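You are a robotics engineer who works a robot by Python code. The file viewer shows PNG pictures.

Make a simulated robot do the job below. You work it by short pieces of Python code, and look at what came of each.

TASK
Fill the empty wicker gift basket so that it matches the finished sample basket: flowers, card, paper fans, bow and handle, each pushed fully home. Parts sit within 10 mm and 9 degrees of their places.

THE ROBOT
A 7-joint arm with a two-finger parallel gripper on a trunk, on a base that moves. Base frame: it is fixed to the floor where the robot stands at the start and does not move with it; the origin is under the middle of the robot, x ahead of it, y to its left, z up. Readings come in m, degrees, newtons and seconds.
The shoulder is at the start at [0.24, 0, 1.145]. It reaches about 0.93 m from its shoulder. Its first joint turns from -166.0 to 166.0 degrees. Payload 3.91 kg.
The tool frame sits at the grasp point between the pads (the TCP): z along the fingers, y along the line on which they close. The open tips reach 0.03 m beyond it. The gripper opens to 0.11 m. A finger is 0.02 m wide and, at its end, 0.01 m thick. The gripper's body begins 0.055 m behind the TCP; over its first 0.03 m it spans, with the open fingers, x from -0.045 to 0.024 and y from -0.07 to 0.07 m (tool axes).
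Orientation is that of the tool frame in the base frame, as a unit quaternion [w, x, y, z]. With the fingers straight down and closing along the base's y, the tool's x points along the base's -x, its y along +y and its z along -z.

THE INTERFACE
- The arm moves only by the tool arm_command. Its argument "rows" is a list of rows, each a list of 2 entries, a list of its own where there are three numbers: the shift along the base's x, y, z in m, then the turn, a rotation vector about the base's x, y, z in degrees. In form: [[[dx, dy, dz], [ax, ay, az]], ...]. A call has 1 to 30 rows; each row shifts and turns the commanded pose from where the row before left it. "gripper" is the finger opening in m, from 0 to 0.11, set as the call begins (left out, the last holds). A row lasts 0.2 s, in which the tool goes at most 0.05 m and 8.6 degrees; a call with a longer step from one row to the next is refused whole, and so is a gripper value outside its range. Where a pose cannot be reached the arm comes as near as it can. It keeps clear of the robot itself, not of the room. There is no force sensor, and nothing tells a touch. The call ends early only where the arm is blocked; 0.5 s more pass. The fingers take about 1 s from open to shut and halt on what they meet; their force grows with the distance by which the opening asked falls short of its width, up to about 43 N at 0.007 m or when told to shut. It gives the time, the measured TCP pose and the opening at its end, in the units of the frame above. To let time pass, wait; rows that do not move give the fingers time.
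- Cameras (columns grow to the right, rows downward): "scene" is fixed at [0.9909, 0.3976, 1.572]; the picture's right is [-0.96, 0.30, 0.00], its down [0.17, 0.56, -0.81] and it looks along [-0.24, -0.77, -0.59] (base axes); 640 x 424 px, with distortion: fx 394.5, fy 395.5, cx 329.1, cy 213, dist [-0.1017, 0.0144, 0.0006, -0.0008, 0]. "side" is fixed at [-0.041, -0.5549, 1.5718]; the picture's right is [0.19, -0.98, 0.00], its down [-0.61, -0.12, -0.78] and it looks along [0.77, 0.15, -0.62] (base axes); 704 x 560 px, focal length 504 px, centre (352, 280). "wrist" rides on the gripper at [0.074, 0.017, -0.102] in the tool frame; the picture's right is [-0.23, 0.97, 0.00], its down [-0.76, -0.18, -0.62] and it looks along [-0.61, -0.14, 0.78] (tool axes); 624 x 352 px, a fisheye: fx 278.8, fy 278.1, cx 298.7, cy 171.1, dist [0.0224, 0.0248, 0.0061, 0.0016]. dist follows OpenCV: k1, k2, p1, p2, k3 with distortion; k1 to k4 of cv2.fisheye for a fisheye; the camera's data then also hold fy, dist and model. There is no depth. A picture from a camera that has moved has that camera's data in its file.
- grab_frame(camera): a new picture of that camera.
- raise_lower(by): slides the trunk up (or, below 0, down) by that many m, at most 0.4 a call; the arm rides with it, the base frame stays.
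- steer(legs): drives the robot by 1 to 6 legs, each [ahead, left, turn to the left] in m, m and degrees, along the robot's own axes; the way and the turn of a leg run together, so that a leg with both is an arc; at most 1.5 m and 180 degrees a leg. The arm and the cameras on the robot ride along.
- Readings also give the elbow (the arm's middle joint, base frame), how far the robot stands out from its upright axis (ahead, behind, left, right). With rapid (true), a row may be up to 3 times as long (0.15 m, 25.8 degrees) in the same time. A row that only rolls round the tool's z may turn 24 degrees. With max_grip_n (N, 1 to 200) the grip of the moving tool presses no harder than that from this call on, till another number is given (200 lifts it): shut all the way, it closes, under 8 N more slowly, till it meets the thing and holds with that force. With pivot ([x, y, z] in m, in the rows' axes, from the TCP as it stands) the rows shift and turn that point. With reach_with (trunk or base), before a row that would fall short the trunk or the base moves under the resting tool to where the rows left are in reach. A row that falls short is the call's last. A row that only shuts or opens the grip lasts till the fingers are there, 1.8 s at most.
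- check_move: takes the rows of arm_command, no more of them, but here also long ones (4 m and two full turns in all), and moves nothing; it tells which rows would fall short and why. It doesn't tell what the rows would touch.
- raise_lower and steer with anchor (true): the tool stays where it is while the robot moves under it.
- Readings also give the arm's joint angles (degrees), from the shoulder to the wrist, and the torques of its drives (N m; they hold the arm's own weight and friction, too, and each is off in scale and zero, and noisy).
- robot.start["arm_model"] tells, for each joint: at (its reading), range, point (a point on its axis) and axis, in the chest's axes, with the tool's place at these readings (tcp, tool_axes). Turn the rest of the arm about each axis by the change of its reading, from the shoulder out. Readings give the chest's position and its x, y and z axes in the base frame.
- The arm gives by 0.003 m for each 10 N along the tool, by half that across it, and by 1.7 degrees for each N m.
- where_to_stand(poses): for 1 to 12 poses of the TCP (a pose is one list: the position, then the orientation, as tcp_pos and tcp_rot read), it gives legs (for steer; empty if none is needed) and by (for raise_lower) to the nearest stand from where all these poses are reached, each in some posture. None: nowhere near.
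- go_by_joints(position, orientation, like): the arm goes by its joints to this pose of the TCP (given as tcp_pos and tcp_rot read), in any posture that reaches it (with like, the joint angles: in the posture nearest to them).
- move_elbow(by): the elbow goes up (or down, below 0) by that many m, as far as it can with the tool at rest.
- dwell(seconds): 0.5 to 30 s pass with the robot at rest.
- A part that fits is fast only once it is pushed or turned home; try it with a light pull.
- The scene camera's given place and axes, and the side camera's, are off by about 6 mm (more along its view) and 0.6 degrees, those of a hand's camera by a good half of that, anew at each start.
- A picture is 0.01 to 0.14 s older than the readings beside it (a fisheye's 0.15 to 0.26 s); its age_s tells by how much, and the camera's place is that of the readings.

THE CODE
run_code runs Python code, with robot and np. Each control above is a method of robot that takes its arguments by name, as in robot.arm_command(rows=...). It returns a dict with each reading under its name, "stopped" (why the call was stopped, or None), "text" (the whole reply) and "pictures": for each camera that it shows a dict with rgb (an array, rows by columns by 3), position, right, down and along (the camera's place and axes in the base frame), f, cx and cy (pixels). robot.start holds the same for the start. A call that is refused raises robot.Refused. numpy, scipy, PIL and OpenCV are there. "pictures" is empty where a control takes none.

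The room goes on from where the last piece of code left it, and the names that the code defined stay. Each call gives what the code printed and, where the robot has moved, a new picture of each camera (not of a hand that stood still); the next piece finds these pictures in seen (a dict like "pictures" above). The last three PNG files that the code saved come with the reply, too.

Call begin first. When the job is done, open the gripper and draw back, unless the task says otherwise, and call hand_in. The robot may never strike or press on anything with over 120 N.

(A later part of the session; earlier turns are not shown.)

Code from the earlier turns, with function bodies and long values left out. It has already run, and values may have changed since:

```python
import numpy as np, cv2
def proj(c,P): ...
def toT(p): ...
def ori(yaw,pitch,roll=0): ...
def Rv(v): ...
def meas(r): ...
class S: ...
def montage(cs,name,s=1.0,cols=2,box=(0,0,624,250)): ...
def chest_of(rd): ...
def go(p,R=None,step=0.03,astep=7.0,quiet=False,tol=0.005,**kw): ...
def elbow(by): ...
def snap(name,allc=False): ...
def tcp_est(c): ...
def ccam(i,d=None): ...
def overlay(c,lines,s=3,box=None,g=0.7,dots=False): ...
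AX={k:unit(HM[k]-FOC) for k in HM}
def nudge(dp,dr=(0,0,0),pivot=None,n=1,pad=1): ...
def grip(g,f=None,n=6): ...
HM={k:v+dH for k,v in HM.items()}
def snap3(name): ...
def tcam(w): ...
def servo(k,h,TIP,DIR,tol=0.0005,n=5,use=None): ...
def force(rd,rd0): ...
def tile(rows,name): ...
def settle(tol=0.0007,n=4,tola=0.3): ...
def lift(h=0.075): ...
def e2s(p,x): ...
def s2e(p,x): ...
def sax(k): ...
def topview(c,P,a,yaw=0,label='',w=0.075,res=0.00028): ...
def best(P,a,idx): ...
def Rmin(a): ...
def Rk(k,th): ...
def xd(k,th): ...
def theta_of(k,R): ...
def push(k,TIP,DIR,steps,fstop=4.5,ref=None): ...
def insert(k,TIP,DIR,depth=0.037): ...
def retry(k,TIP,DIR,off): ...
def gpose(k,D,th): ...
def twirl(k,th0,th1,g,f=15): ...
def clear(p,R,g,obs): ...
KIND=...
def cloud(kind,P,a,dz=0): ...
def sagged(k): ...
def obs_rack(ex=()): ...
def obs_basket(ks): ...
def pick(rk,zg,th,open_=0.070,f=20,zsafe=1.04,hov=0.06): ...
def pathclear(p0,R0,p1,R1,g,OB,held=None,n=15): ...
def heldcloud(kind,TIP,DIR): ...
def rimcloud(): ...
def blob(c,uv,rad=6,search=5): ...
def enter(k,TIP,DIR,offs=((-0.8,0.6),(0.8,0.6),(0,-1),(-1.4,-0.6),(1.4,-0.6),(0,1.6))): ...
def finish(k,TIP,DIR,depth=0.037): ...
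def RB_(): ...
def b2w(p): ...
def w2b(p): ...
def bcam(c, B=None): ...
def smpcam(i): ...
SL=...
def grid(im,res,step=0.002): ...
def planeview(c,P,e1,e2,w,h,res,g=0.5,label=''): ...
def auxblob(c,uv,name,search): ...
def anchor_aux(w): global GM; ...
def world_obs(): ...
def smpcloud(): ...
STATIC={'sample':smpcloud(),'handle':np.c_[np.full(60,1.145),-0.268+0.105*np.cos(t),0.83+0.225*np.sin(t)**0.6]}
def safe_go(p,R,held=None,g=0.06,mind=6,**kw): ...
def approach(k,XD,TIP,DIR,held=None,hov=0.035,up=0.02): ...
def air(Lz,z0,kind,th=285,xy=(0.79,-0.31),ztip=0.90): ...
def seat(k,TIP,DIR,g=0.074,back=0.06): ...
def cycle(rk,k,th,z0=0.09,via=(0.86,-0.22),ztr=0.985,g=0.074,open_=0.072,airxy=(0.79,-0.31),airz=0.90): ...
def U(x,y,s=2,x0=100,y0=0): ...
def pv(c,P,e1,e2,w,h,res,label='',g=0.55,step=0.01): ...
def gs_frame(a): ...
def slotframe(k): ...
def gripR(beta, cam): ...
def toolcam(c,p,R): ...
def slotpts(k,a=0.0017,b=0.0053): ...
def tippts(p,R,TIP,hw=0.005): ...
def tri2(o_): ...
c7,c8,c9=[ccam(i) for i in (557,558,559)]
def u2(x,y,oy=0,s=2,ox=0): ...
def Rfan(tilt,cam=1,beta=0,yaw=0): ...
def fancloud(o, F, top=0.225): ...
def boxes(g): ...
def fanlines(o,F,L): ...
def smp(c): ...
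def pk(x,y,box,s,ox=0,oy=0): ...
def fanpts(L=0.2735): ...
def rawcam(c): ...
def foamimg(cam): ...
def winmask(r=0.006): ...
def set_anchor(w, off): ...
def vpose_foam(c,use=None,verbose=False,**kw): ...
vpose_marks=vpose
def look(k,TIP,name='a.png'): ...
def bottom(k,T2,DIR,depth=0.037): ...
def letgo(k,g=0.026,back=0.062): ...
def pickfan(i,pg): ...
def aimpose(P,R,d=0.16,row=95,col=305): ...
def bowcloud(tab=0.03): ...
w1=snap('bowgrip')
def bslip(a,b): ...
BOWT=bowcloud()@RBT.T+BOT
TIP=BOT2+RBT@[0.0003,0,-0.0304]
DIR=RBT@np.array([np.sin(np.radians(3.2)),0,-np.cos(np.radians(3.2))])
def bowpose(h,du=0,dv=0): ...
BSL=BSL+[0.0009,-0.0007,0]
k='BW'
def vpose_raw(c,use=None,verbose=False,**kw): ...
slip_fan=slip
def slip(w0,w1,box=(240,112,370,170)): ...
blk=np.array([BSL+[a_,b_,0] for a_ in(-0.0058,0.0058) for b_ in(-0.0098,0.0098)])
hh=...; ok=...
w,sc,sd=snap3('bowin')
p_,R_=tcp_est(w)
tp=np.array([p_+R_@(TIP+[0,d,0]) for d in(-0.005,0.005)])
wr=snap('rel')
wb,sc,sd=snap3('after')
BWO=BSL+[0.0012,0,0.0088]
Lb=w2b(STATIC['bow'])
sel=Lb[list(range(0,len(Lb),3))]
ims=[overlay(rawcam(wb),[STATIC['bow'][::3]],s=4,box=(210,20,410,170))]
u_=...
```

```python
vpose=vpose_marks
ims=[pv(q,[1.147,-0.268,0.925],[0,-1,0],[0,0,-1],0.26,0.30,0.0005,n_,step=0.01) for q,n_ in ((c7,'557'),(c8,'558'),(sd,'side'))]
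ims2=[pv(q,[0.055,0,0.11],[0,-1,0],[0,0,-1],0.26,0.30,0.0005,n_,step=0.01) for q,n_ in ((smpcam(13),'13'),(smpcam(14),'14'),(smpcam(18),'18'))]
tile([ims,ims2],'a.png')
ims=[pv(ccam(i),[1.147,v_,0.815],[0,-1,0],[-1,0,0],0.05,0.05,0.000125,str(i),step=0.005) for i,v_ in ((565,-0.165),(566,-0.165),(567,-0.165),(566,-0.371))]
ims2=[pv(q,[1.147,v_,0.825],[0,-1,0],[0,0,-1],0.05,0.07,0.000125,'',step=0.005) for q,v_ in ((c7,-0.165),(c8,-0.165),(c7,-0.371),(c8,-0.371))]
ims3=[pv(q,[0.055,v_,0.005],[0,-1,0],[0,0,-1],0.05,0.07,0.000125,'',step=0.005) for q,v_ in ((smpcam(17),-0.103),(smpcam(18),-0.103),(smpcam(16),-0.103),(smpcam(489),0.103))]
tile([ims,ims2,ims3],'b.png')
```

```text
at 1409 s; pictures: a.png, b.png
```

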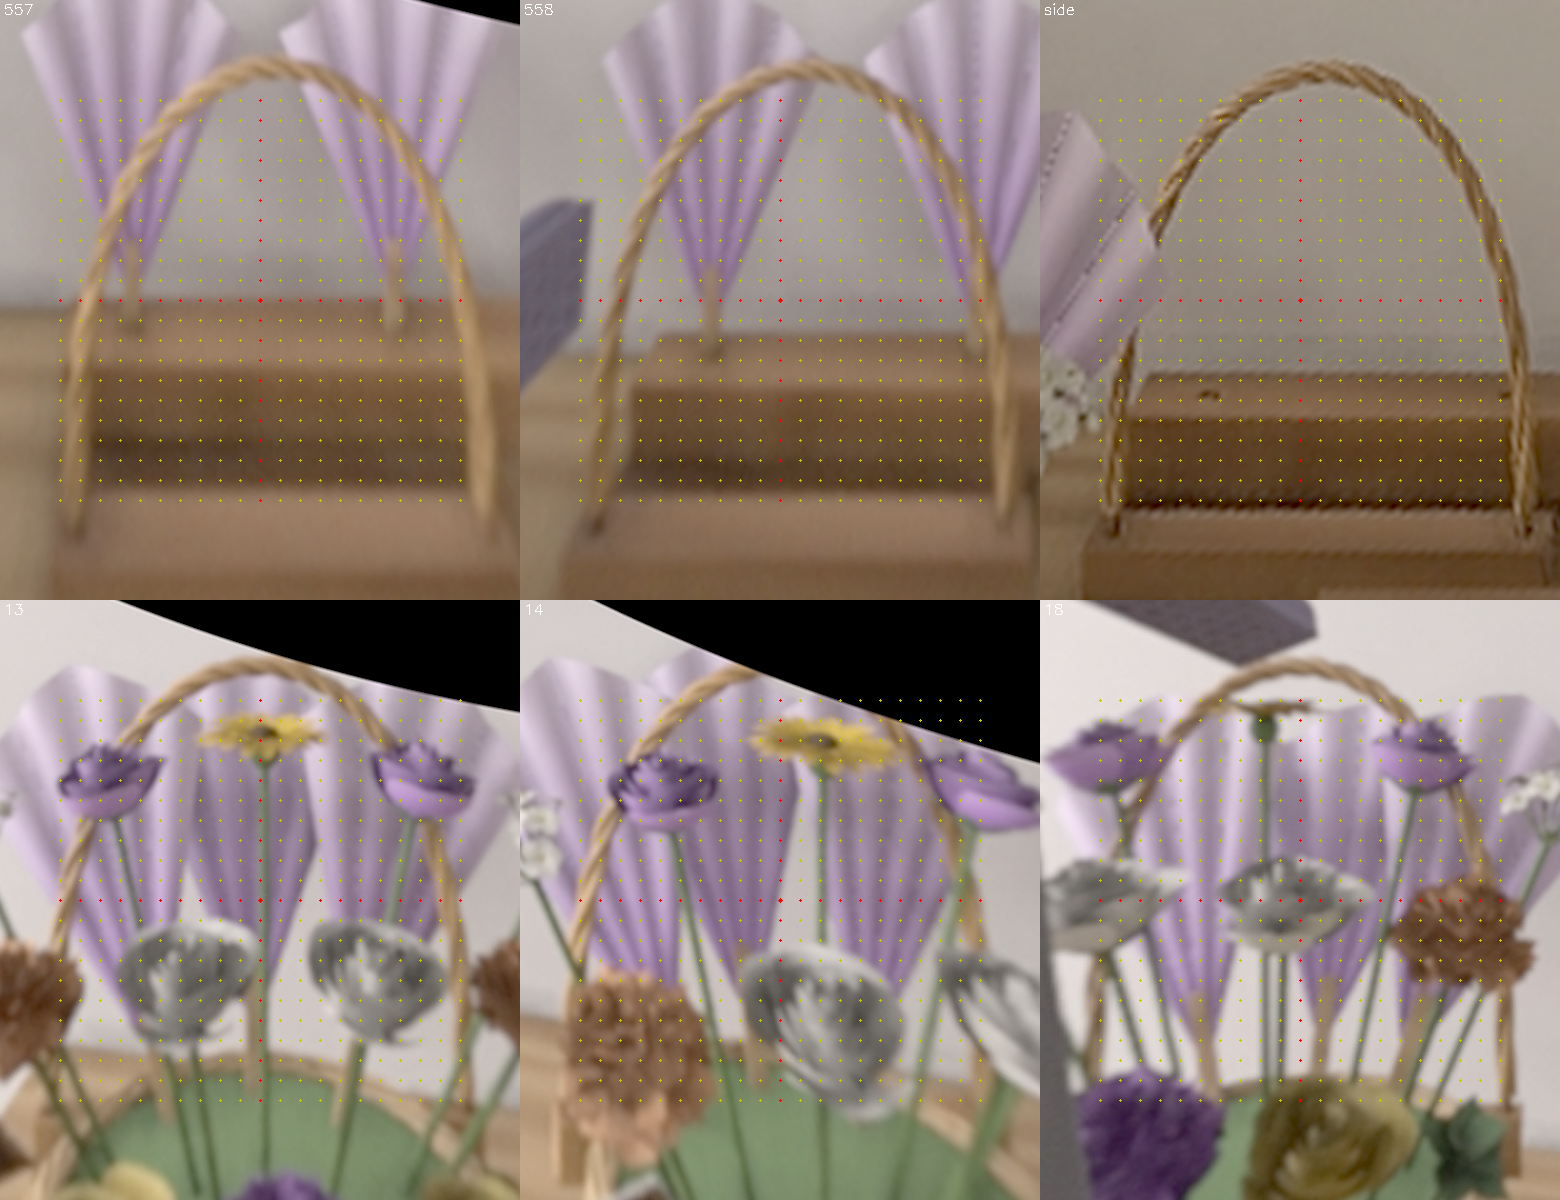

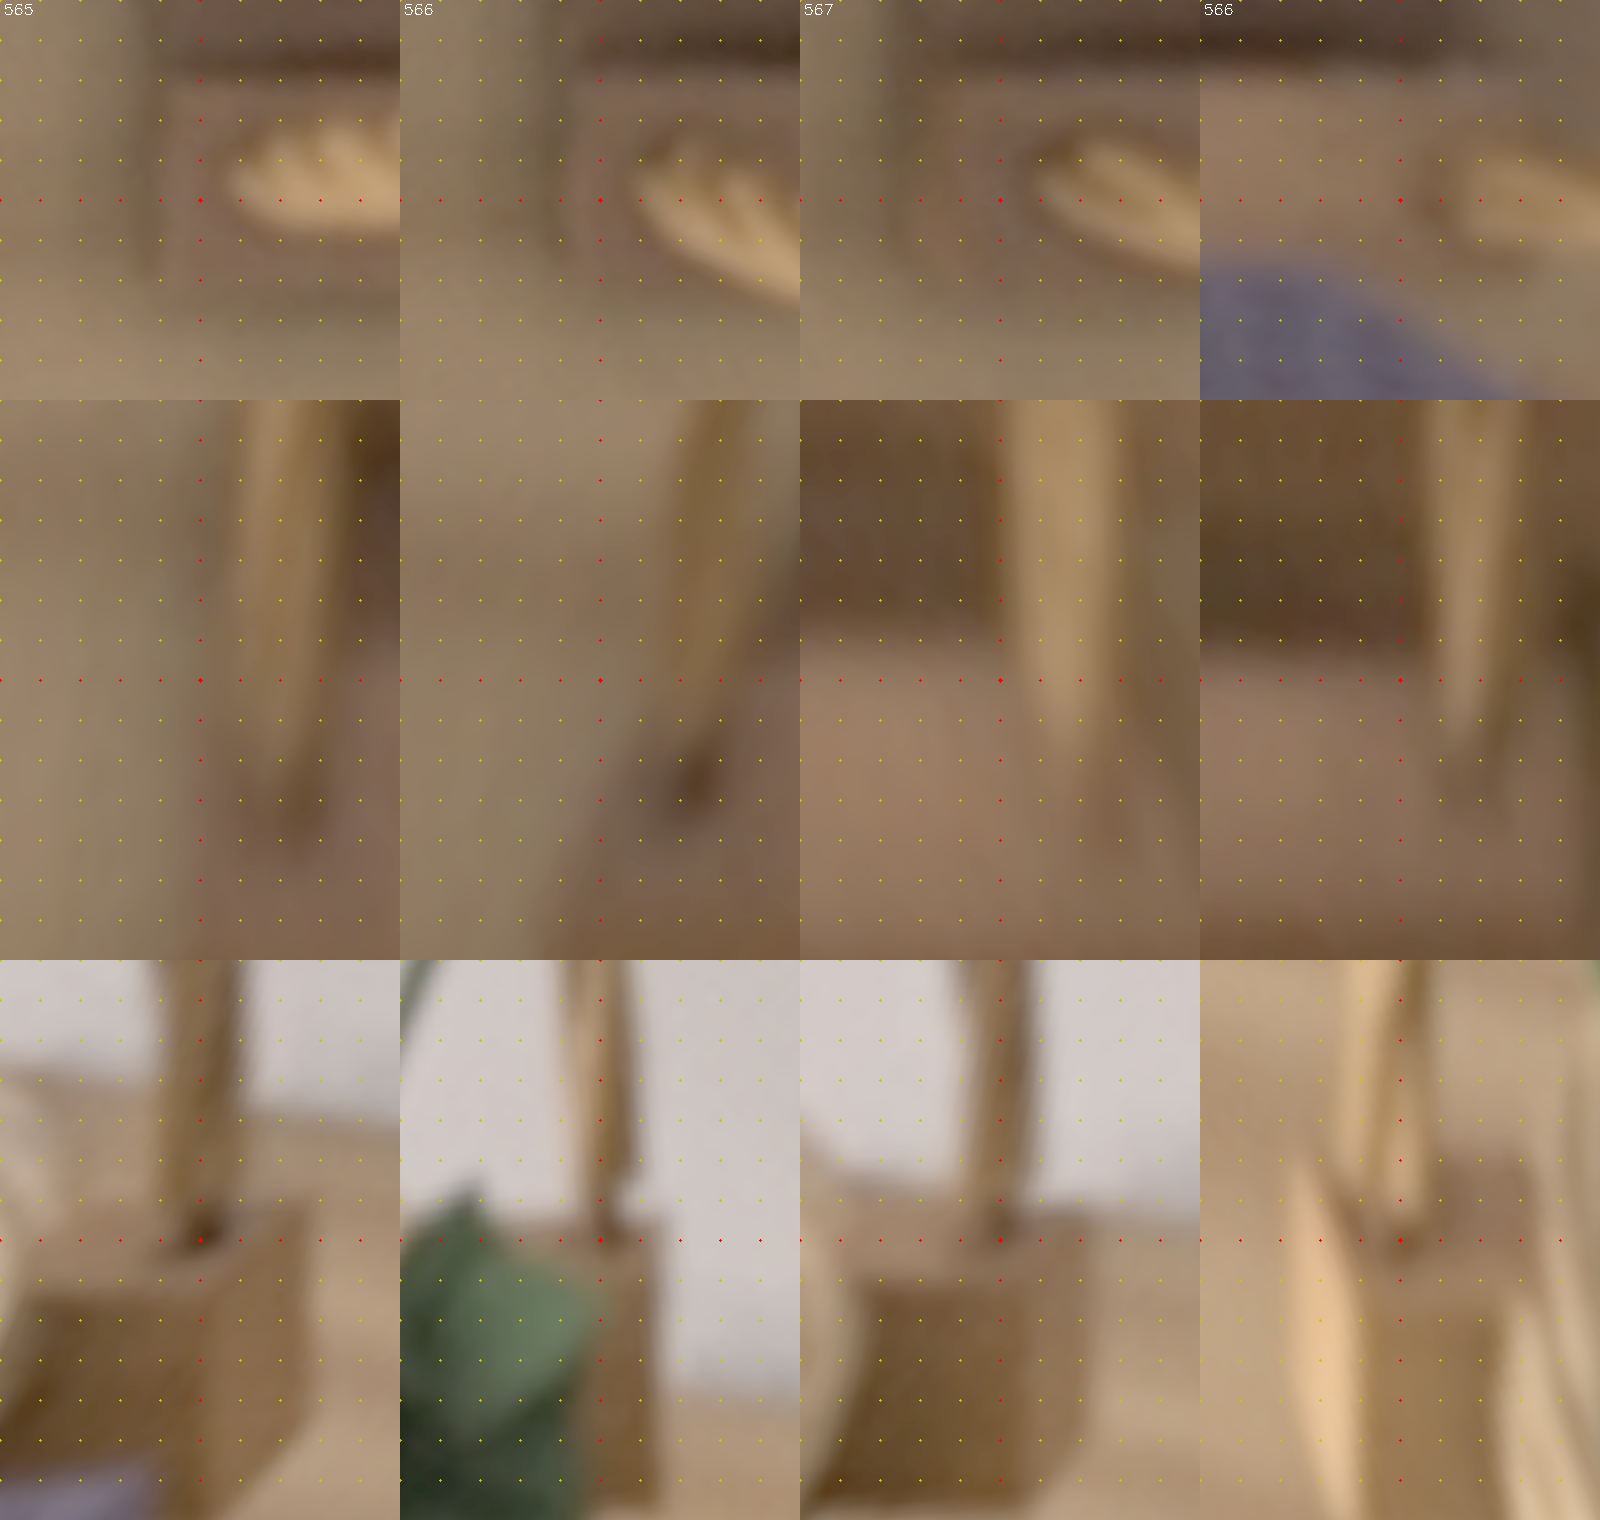

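```python
for k_ in ('T1','T2','T3','T4','T5'): 
    c_=w2b(cloud(KIND[k_],HM[k_],sagged(k_),13.3)); print(k_,c_.min(0),c_.max(0))
safe_go([0.67,-0.09,1.05],ori(0,55,-20),None,0.11,mind=15)
safe_go([0.68,-0.15,1.22],Rfan(15),None,0.05,mind=25,gripper=0.05); elbow(0.15)
S.last=robot.steer(legs=[[0.36,0.0,0]]); print(S.last['text'][:600])
S.p,S.R=meas(S.last); print(S.p,chest_of(S.last)[0],toT(S.last['elbow']))
```

```text
T1 [-0.015   0.0627  0.    ] [0.043  0.1606 0.1737]
T2 [-0.0125  0.0313  0.    ] [0.0404 0.1024 0.1992]
T3 [-0.014  -0.0275  0.    ] [0.042  0.0284 0.2073]
T4 [-0.0125 -0.1018  0.    ] [ 0.0404 -0.0305  0.1992]
T5 [-0.015  -0.1599  0.    ] [ 0.043  -0.0619  0.1737]
elbow [0.4145 0.1388 1.3705] [-52.4, 123.6, 73.7, 105.0, 66.5, 86.6, -148.0] [-1.5 -0.6  2. ]
time_s: 1417.7
tcp_pos: [0.9244, -0.4794, 1.221]
tcp_rot: [0.11, 0.811, 0.57, 0.077]
finger_gap: 0.0494
joint angles: [-52.4, 123.5, 73.7, 105.1, 66.6, 86.6, -148.0]
joint torques: [-0.47, 13.26, -5.99, -5.11, 0.18, -0.07, 0.02]
elbow: [0.7694, -0.1182, 1.3668]
trunk travel left (down, up): [-0.678, 0.005]
robot x, y, heading: [0.2779, -0.1761, -18.5]
stands out: [0.751, 0.34, 0.34, 0.34]
chest position: [0.4118, -0.2206, 1.1626]
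chest axes: [[0.9471, -0.321, -0.0003], [0.321, 0.9471, 0.0], [0.0003, -0.0001, 1.0]]
[ 1.029  -0.1595  1.221 ] [ 0.4607 -0.0777  1.1626] [0.7669 0.1334 1.3668]
at 1418 s; pictures: scene, wrist, side
```

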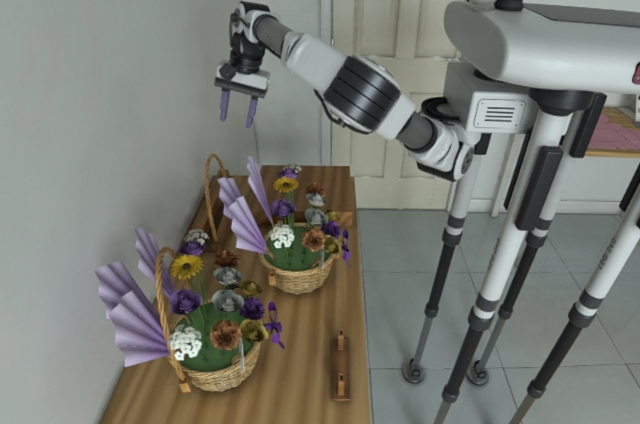

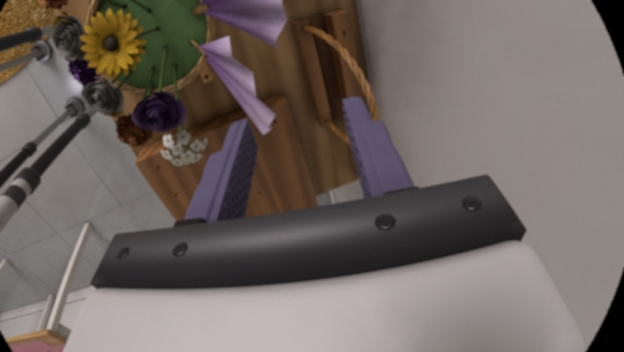

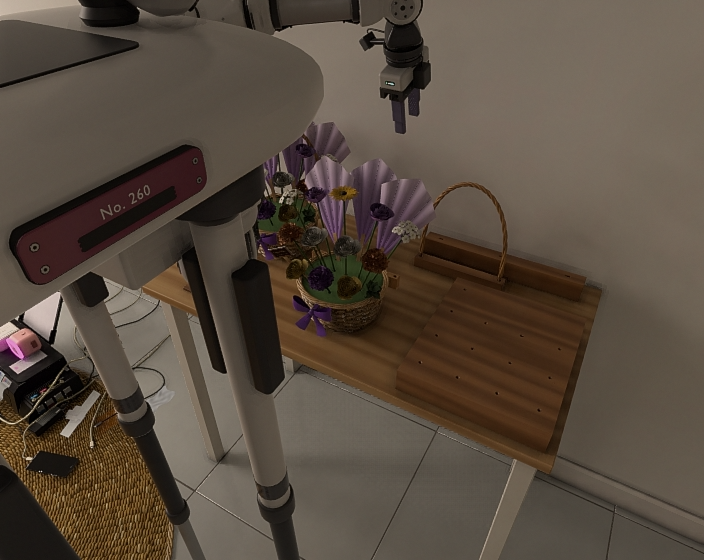

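```python
grip(0.09,n=3); tv=[]
for p,R in (([0.945,-0.12,1.17],Rfan(0,1,-10)),([0.945,-0.03,1.19],Rfan(0,1,5)),([0.945,0.03,1.19],Rfan(3,1,-8))):
    safe_go(p,R,None,0.09,mind=20); w=snap('sock'); tv.append(w); print(w['i'],w['rd']['joint angles'])
hv=[]
safe_go([1.05,-0.22,1.19],Rfan(5),None,0.09,mind=20)
for p,R in (([1.12,-0.278,1.14],Rfan(3,1,0)),([1.148,-0.29,1.10],Rfan(0,1,-10))):
    safe_go(p,R,None,0.06,mind=15,gripper=0.06); w=snap('hlook'); hv.append(w); print(w['i'],w['rd']['joint angles'])
montage(tv+hv,'a.png',s=2,cols=2,box=(120,0,500,240))
ims=[pv(rawcam(q),b2w(SL[s_]),[1,0,0],[0,-1,0],0.035,0.035,0.00012,s_,step=0.002) for s_ in('SL','SR') for q in tv]
tile([ims[:3],ims[3:]],'b.png')
```

```text
gap 0.0895 tcp [0.3 0.  0.1]
792 [-55.1, 118.7, 71.8, 114.6, 61.0, 102.1, -154.5]
793 [-70.8, 108.8, 62.8, 112.0, 58.2, 102.4, -140.9]
794 [-75.7, 111.7, 64.1, 113.2, 67.2, 106.8, -134.4]
795 [-19.8, 111.8, 87.4, 74.6, 72.2, 96.5, -146.4]
796 [-8.7, 109.5, 95.9, 60.9, 76.3, 102.4, -141.2]
at 1432 s; pictures: scene, wrist, side, a.png, b.png
```

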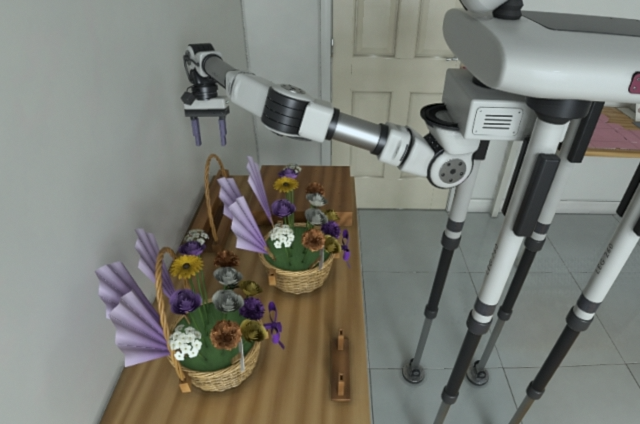

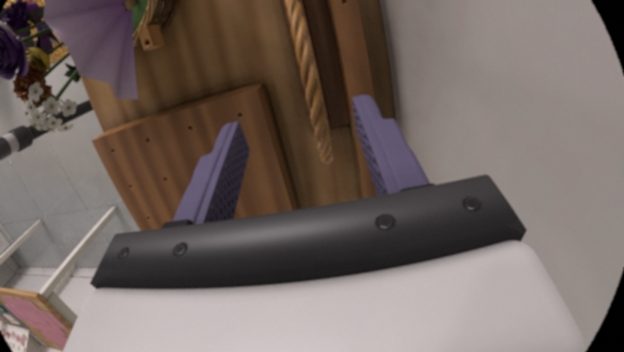

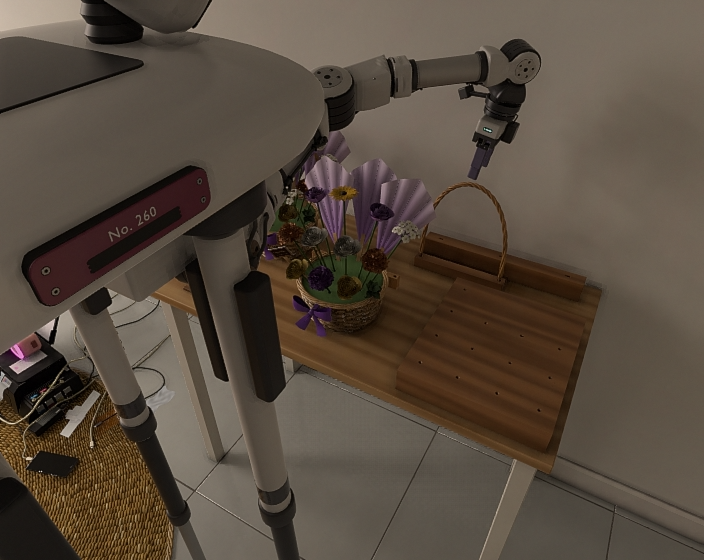

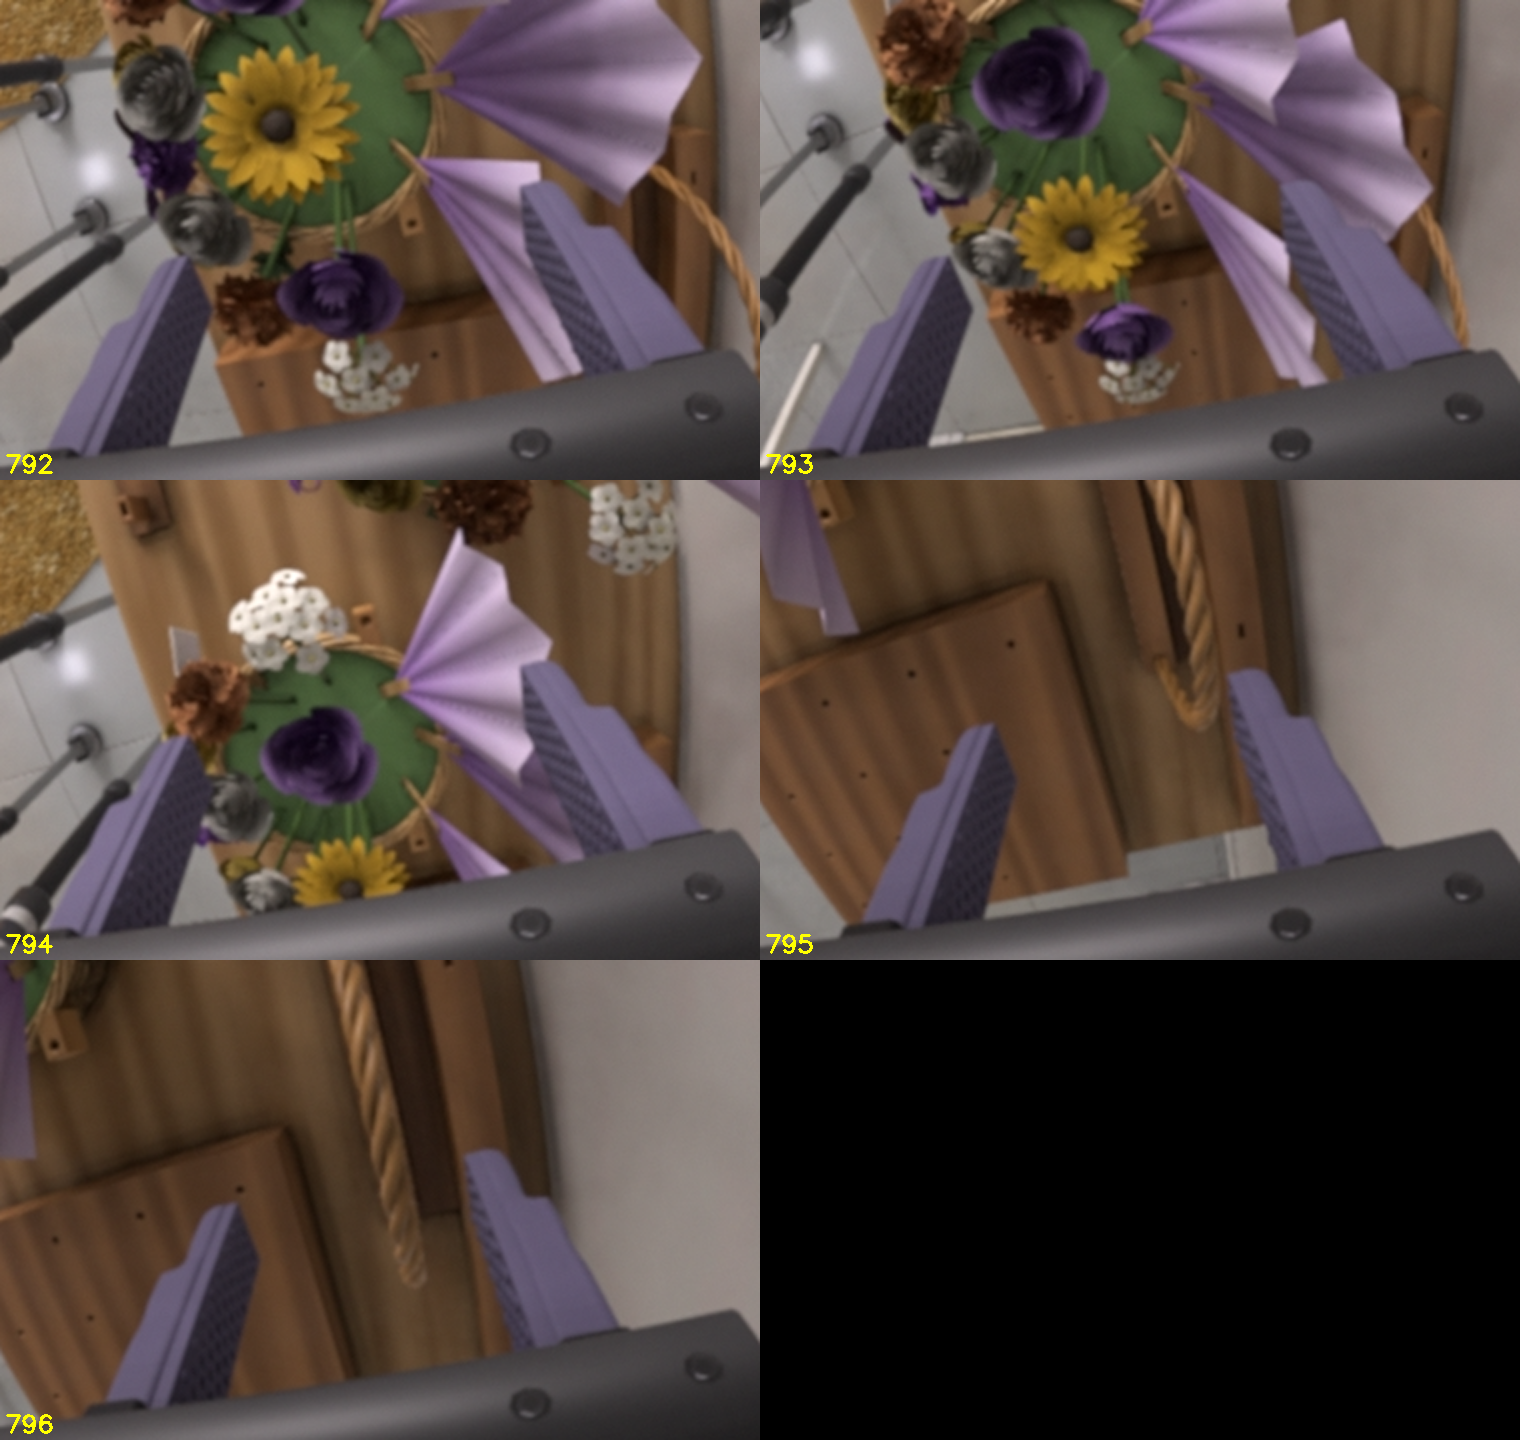

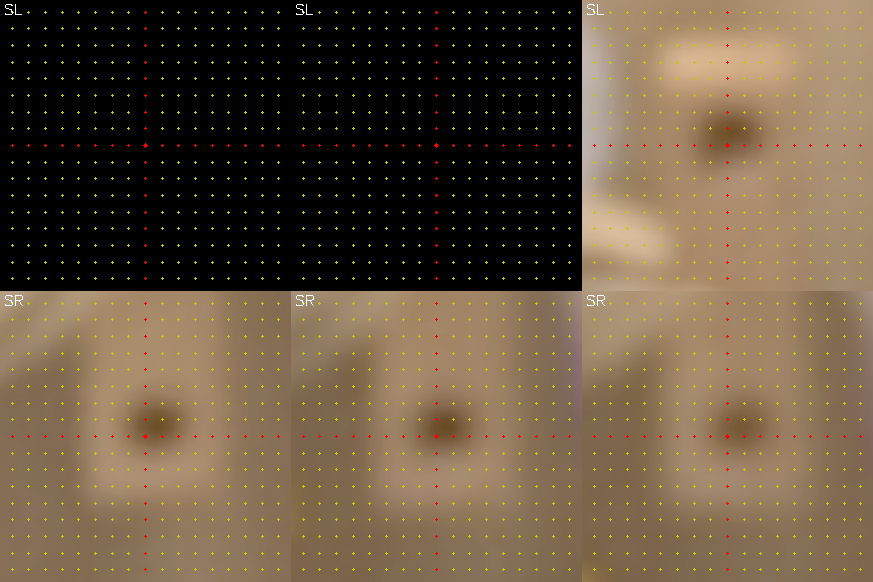

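```python
HA,HB,HPIN=0.103,0.222,0.025
def arch(n=60,pin=True):
    t=np.linspace(0,np.pi,n); P=np.c_[np.zeros(n),HA*np.cos(t),HB*np.sin(t)]
    if pin: P=np.vstack([P]+[[[0,s_*HA,-z] for z in np.linspace(0.004,HPIN,6)] for s_ in(-1,1)])
    return P
def brightmask(c):
    im=c['rgb'].astype(np.float32); return im
H0=np.array([1.1485,-0.278,0.811]); lean=2.4
L_=[arch(40,False)@Rv([0,lean,0]).T+H0]
w,sc,sd=snap3('h')
ims=[overlay(rawcam(hv[0]),L_,s=4,box=(280,0,400,170)),overlay(rawcam(hv[1]),L_,s=4,box=(260,0,380,170)),overlay(ccam(566),L_,s=4,box=(180,20,300,220)),overlay(ccam(567),L_,s=4,box=(200,70,300,220))]
ims2=[overlay(c8,L_,s=4,box=(200,60,370,210)),overlay(sd,L_,s=6,box=(410,170,520,290)),overlay(sc,L_,s=6,box=(190,140,250,260))]
tile([ims,ims2],'a.png')
```

```text
at 1433 s; pictures: scene, wrist, side, a.png
```

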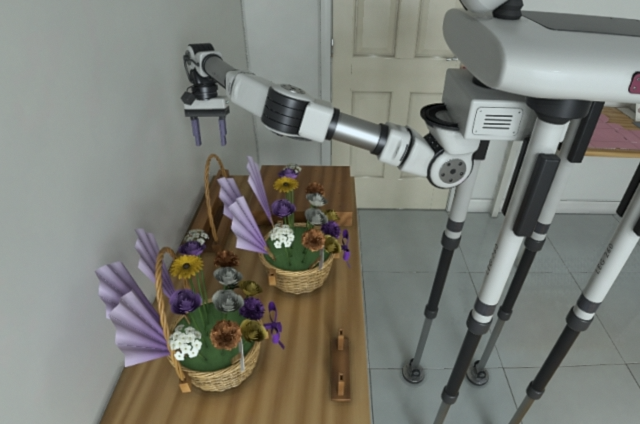

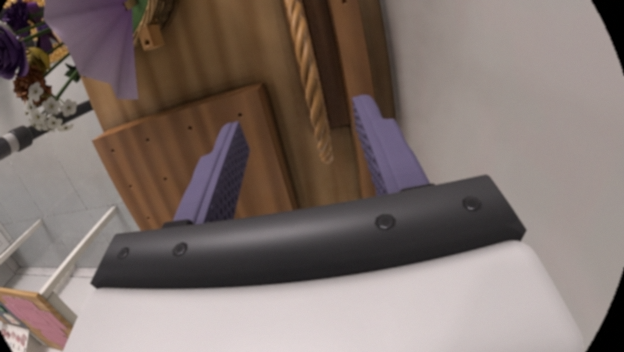

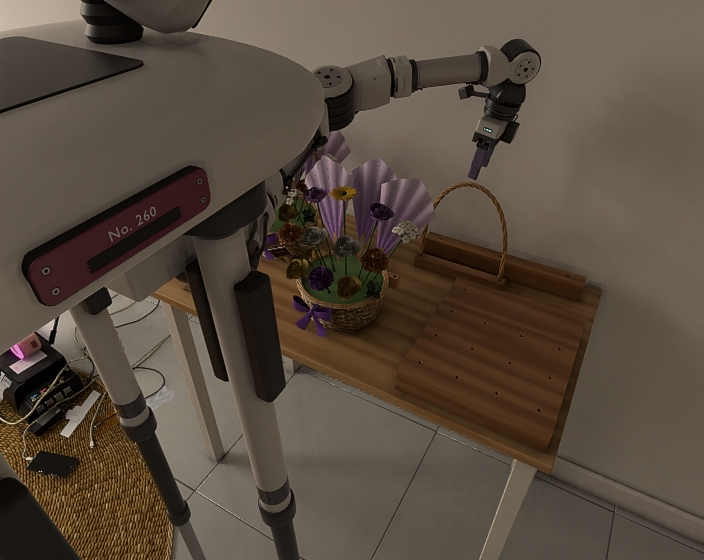

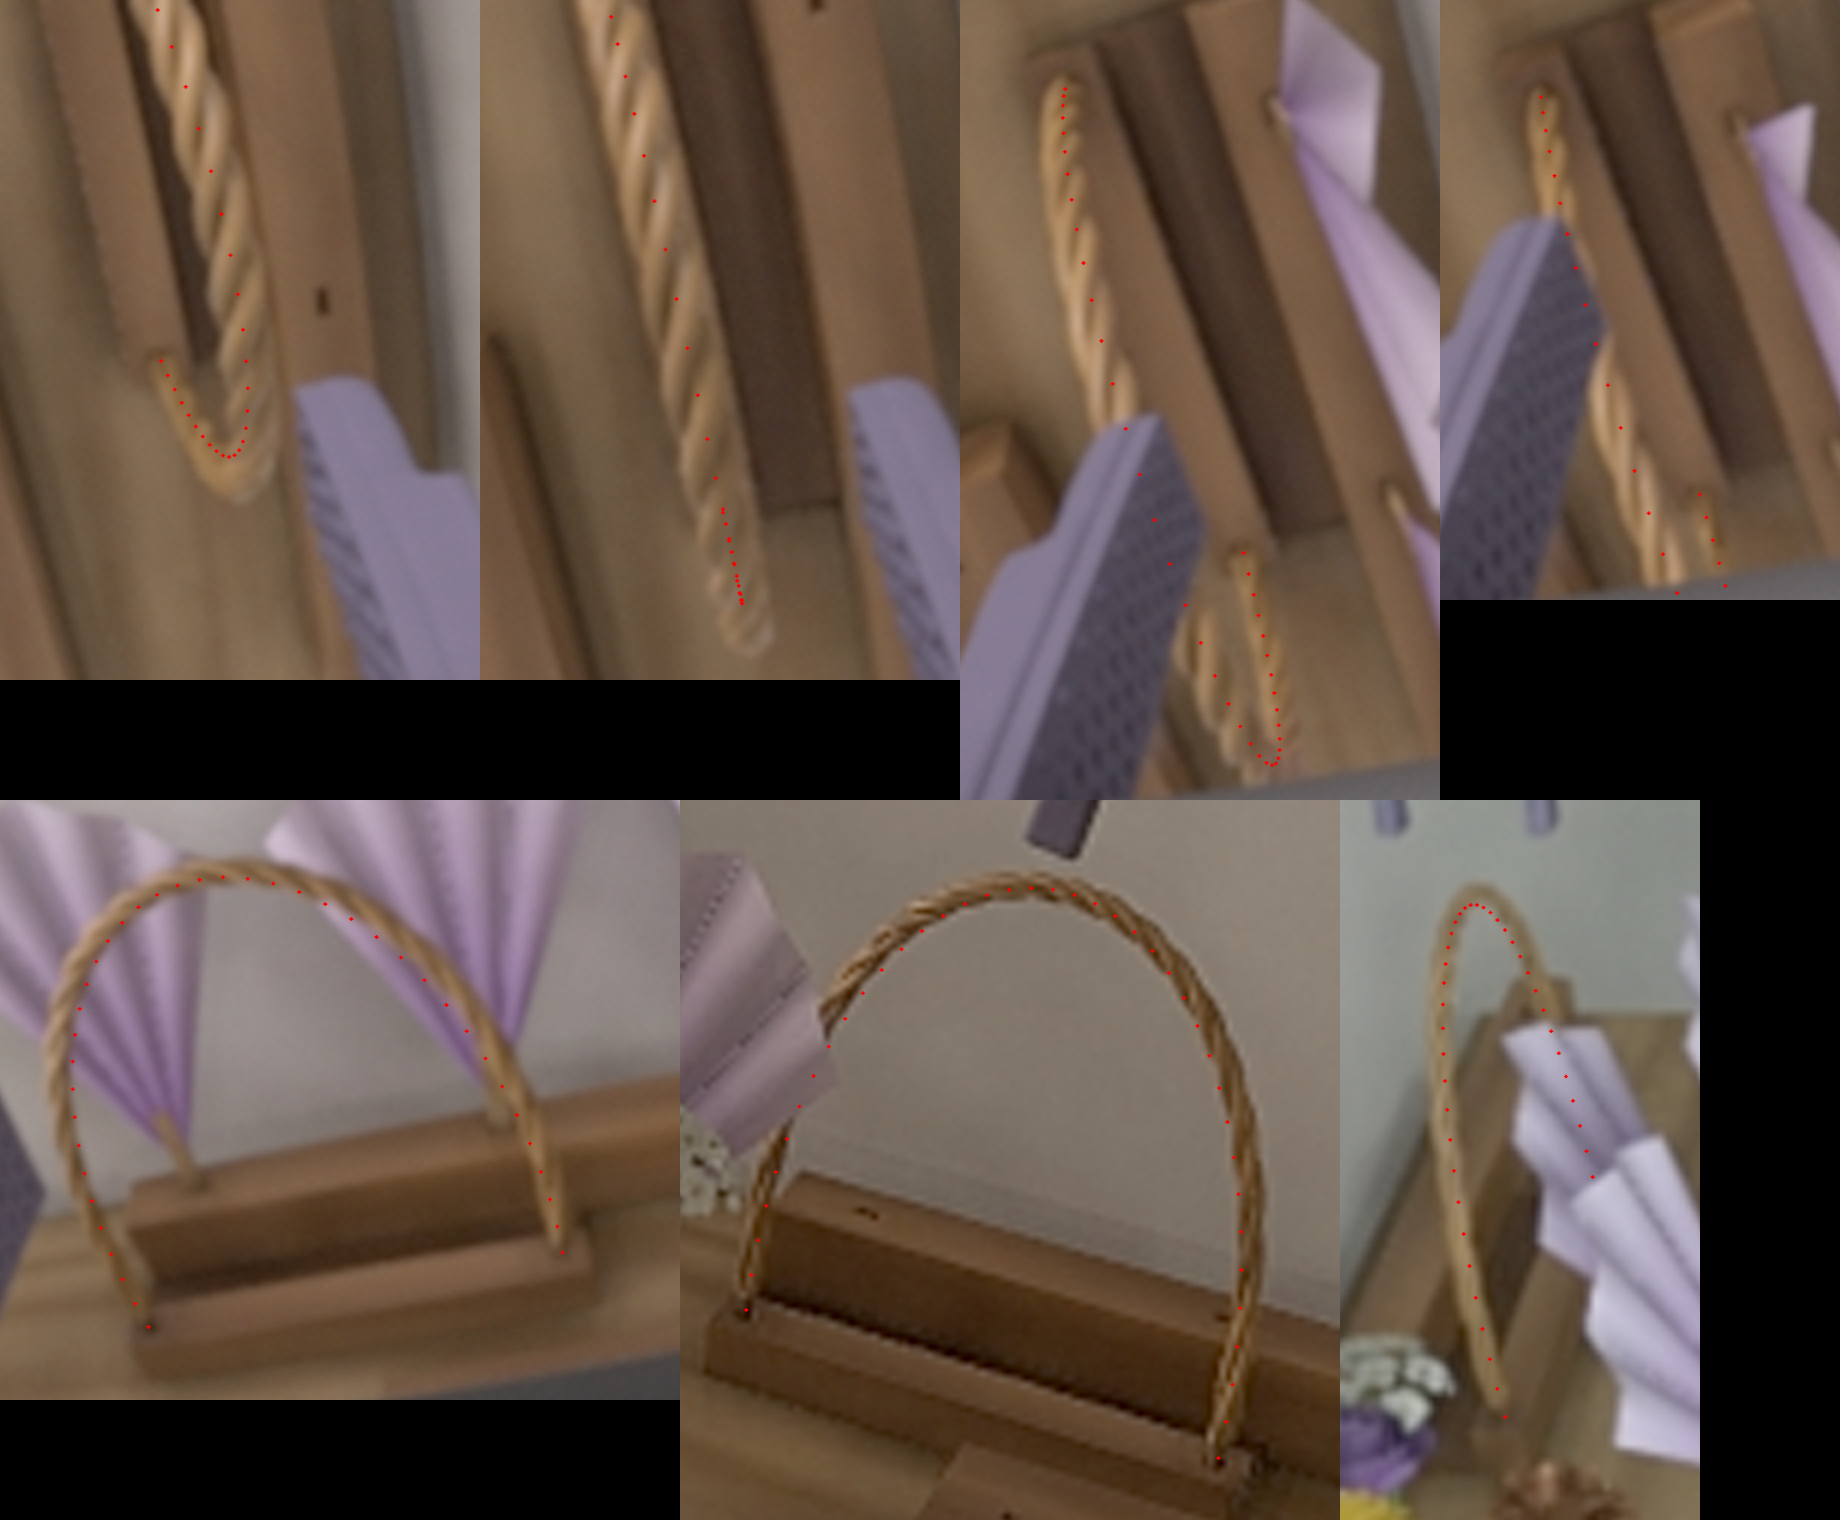

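```python
HB=0.224
def arch(n=60,pin=True):
    t=np.linspace(0,np.pi,n); P=np.c_[np.zeros(n),HA*np.cos(t),0.02+(HB-0.02)*np.sin(t)]
    P=np.vstack([P]+[[[0,s_*HA,z] for z in np.linspace(-HPIN if pin else 0,0.016,9 if pin else 3)] for s_ in(-1,1)])
    return P
Rh=Rfan(0,1,-10); Ttop=np.array([1.1482,-0.278,1.035]); ph=Ttop-0.018*Rh[:,2]-0.0019*Rh[:,1]
tc=tcam(S.shots[567]); print('far pin px',proj(tc,(np.array([[1.148,-0.381,0.811-0.025],[1.148,-0.381,0.811]])-ph)@Rh))
del STATIC['handle']
grip(0.05,n=3)
go(ph-Rh[:,2]*0.03,Rh,step=0.012,quiet=True); go(ph,Rh,step=0.01,quiet=True); settle(n=5)
w0=snap('hpre'); print(tcp_est(w0)[0],w0['rd']['joint angles'])
grip(0.0,8,n=10); grip(0.0,38,n=4); w1,sc,sd=snap3('hgrip'); print(np.round(force(w1['rd'],w0['rd']),1),tcp_est(w1)[0])
L_=[arch(40,False)+[1.148,-0.278,0.811]]
tile([[overlay(rawcam(w0),L_,s=4,box=(250,0,380,190)),overlay(rawcam(w1),L_,s=4,box=(250,0,380,190)),overlay(sc,L_,s=6,box=(185,130,250,260))]],'a.png')
```

```text
far pin px [[321.5522 137.4066]
 [322.1751 144.0303]]
gap 0.0552 tcp [0.4 0.3 1.3]
 settled [-0.3  0.2 -0.6] [ 0.09 -0.25  0.  ] 2
[ 1.146  -0.2809  1.0521] [-11.4, 106.5, 97.6, 66.7, 78.1, 97.8, -143.9]
gap 0.0103 tcp [0.9 0.5 0.1]
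gap 0.01 tcp [0.9 0.5 0.1]
[ 0.6 -0.2  0.3] [ 1.146  -0.2809  1.0521]
at 1447 s; pictures: scene, wrist, side, a.png
```

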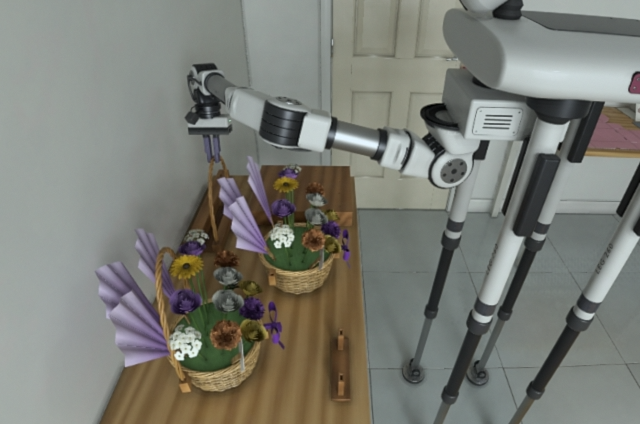

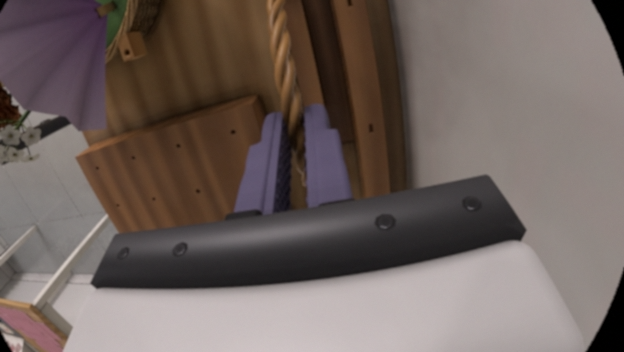

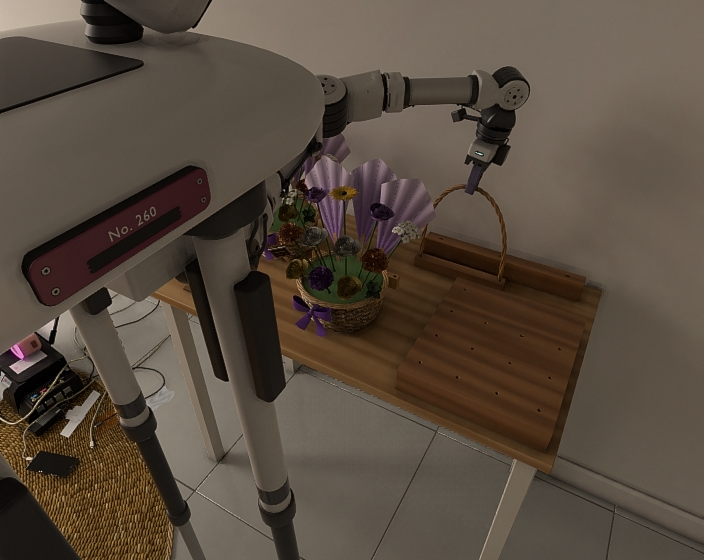

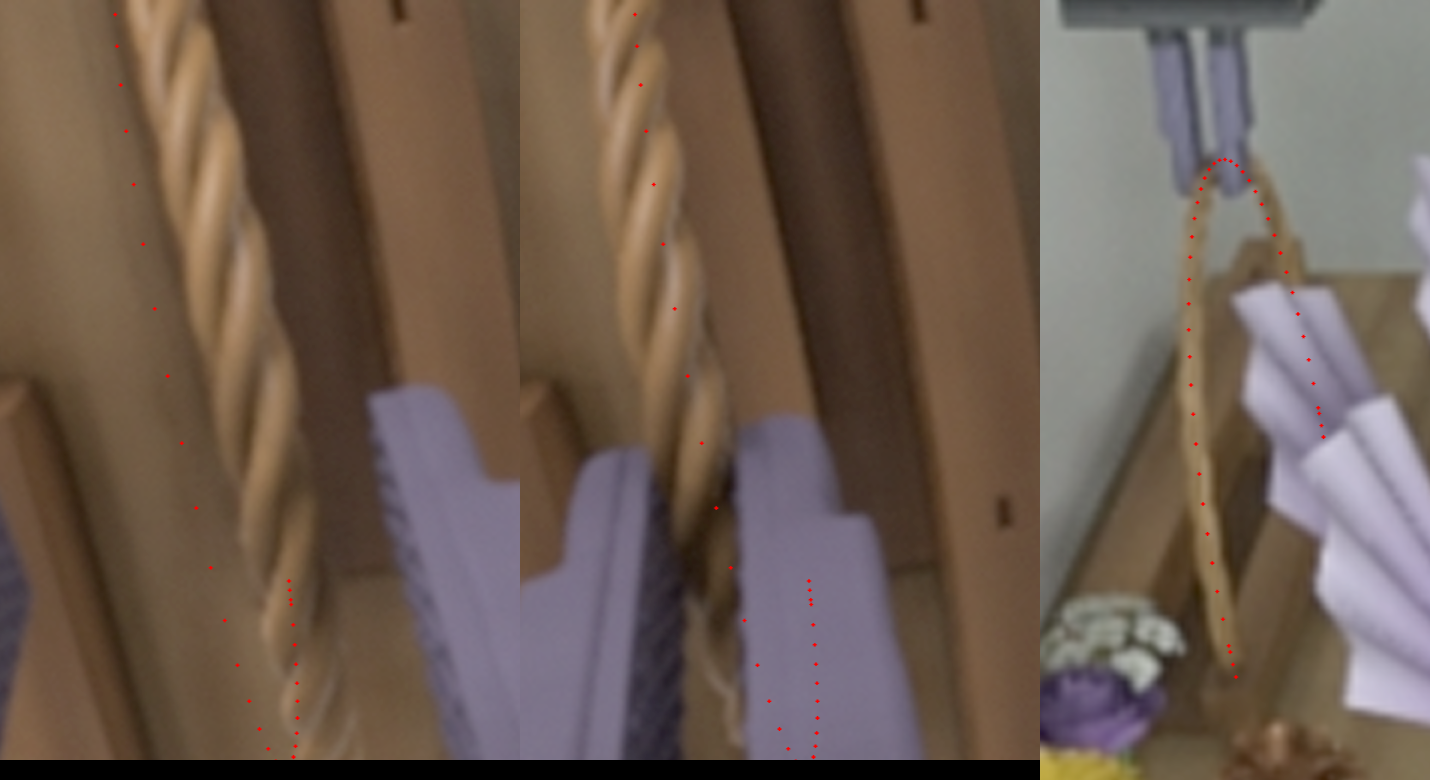

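```python
Rh=Rfan(0,1,13); Ttop=np.array([1.1484,-0.278,1.035]); ph=Ttop-0.018*Rh[:,2]-0.0019*Rh[:,1]
print('far pin px',proj(tc,(np.array([[1.148,-0.381,0.811-0.025],[1.148,-0.381,0.811]])-ph)@Rh))
grip(0.045,n=6)
Rm=Rfan(0,1,1.5)
go(Ttop-0.018*Rm[:,2]-0.0019*Rm[:,1],Rm,step=0.01,astep=4,quiet=True)
print(clear(ph,Rh,0.045,world_obs()))
go(ph,Rh,step=0.01,astep=4,quiet=True); settle(n=5)
w0=snap('hpre'); print(tcp_est(w0)[0],w0['rd']['joint angles'])
grip(0.0,8,n=10); grip(0.0,38,n=4); w1,sc,sd=snap3('hgrip'); print(np.round(force(w1['rd'],w0['rd']),1),tcp_est(w1)[0])
tile([[overlay(rawcam(w0),L_,s=4,box=(250,0,380,190)),overlay(rawcam(w1),L_,s=4,box=(250,0,380,190)),overlay(sd,L_,s=6,box=(410,160,520,290))]],'a.png')
```

```text
far pin px [[306.2195  65.0975]
 [307.5465  74.0546]]
gap 0.045 tcp [0.9 0.5 0.1]
(np.float64(74.7), 'AR', 1)
 settled [-0.4  0.6  0.9] [0.02 0.09 0.18] 1
[ 1.1462 -0.2733  1.0535] [-24.1, 100.7, 87.6, 75.3, 72.2, 84.7, -142.1]
gap 0.0104 tcp [ 0.3 -0.1  1.1]
gap 0.0096 tcp [ 0.3 -0.1  1.1]
[-1.1  0.4  0.8] [ 1.1462 -0.2733  1.0535]
at 1459 s; pictures: scene, wrist, side, a.png
```

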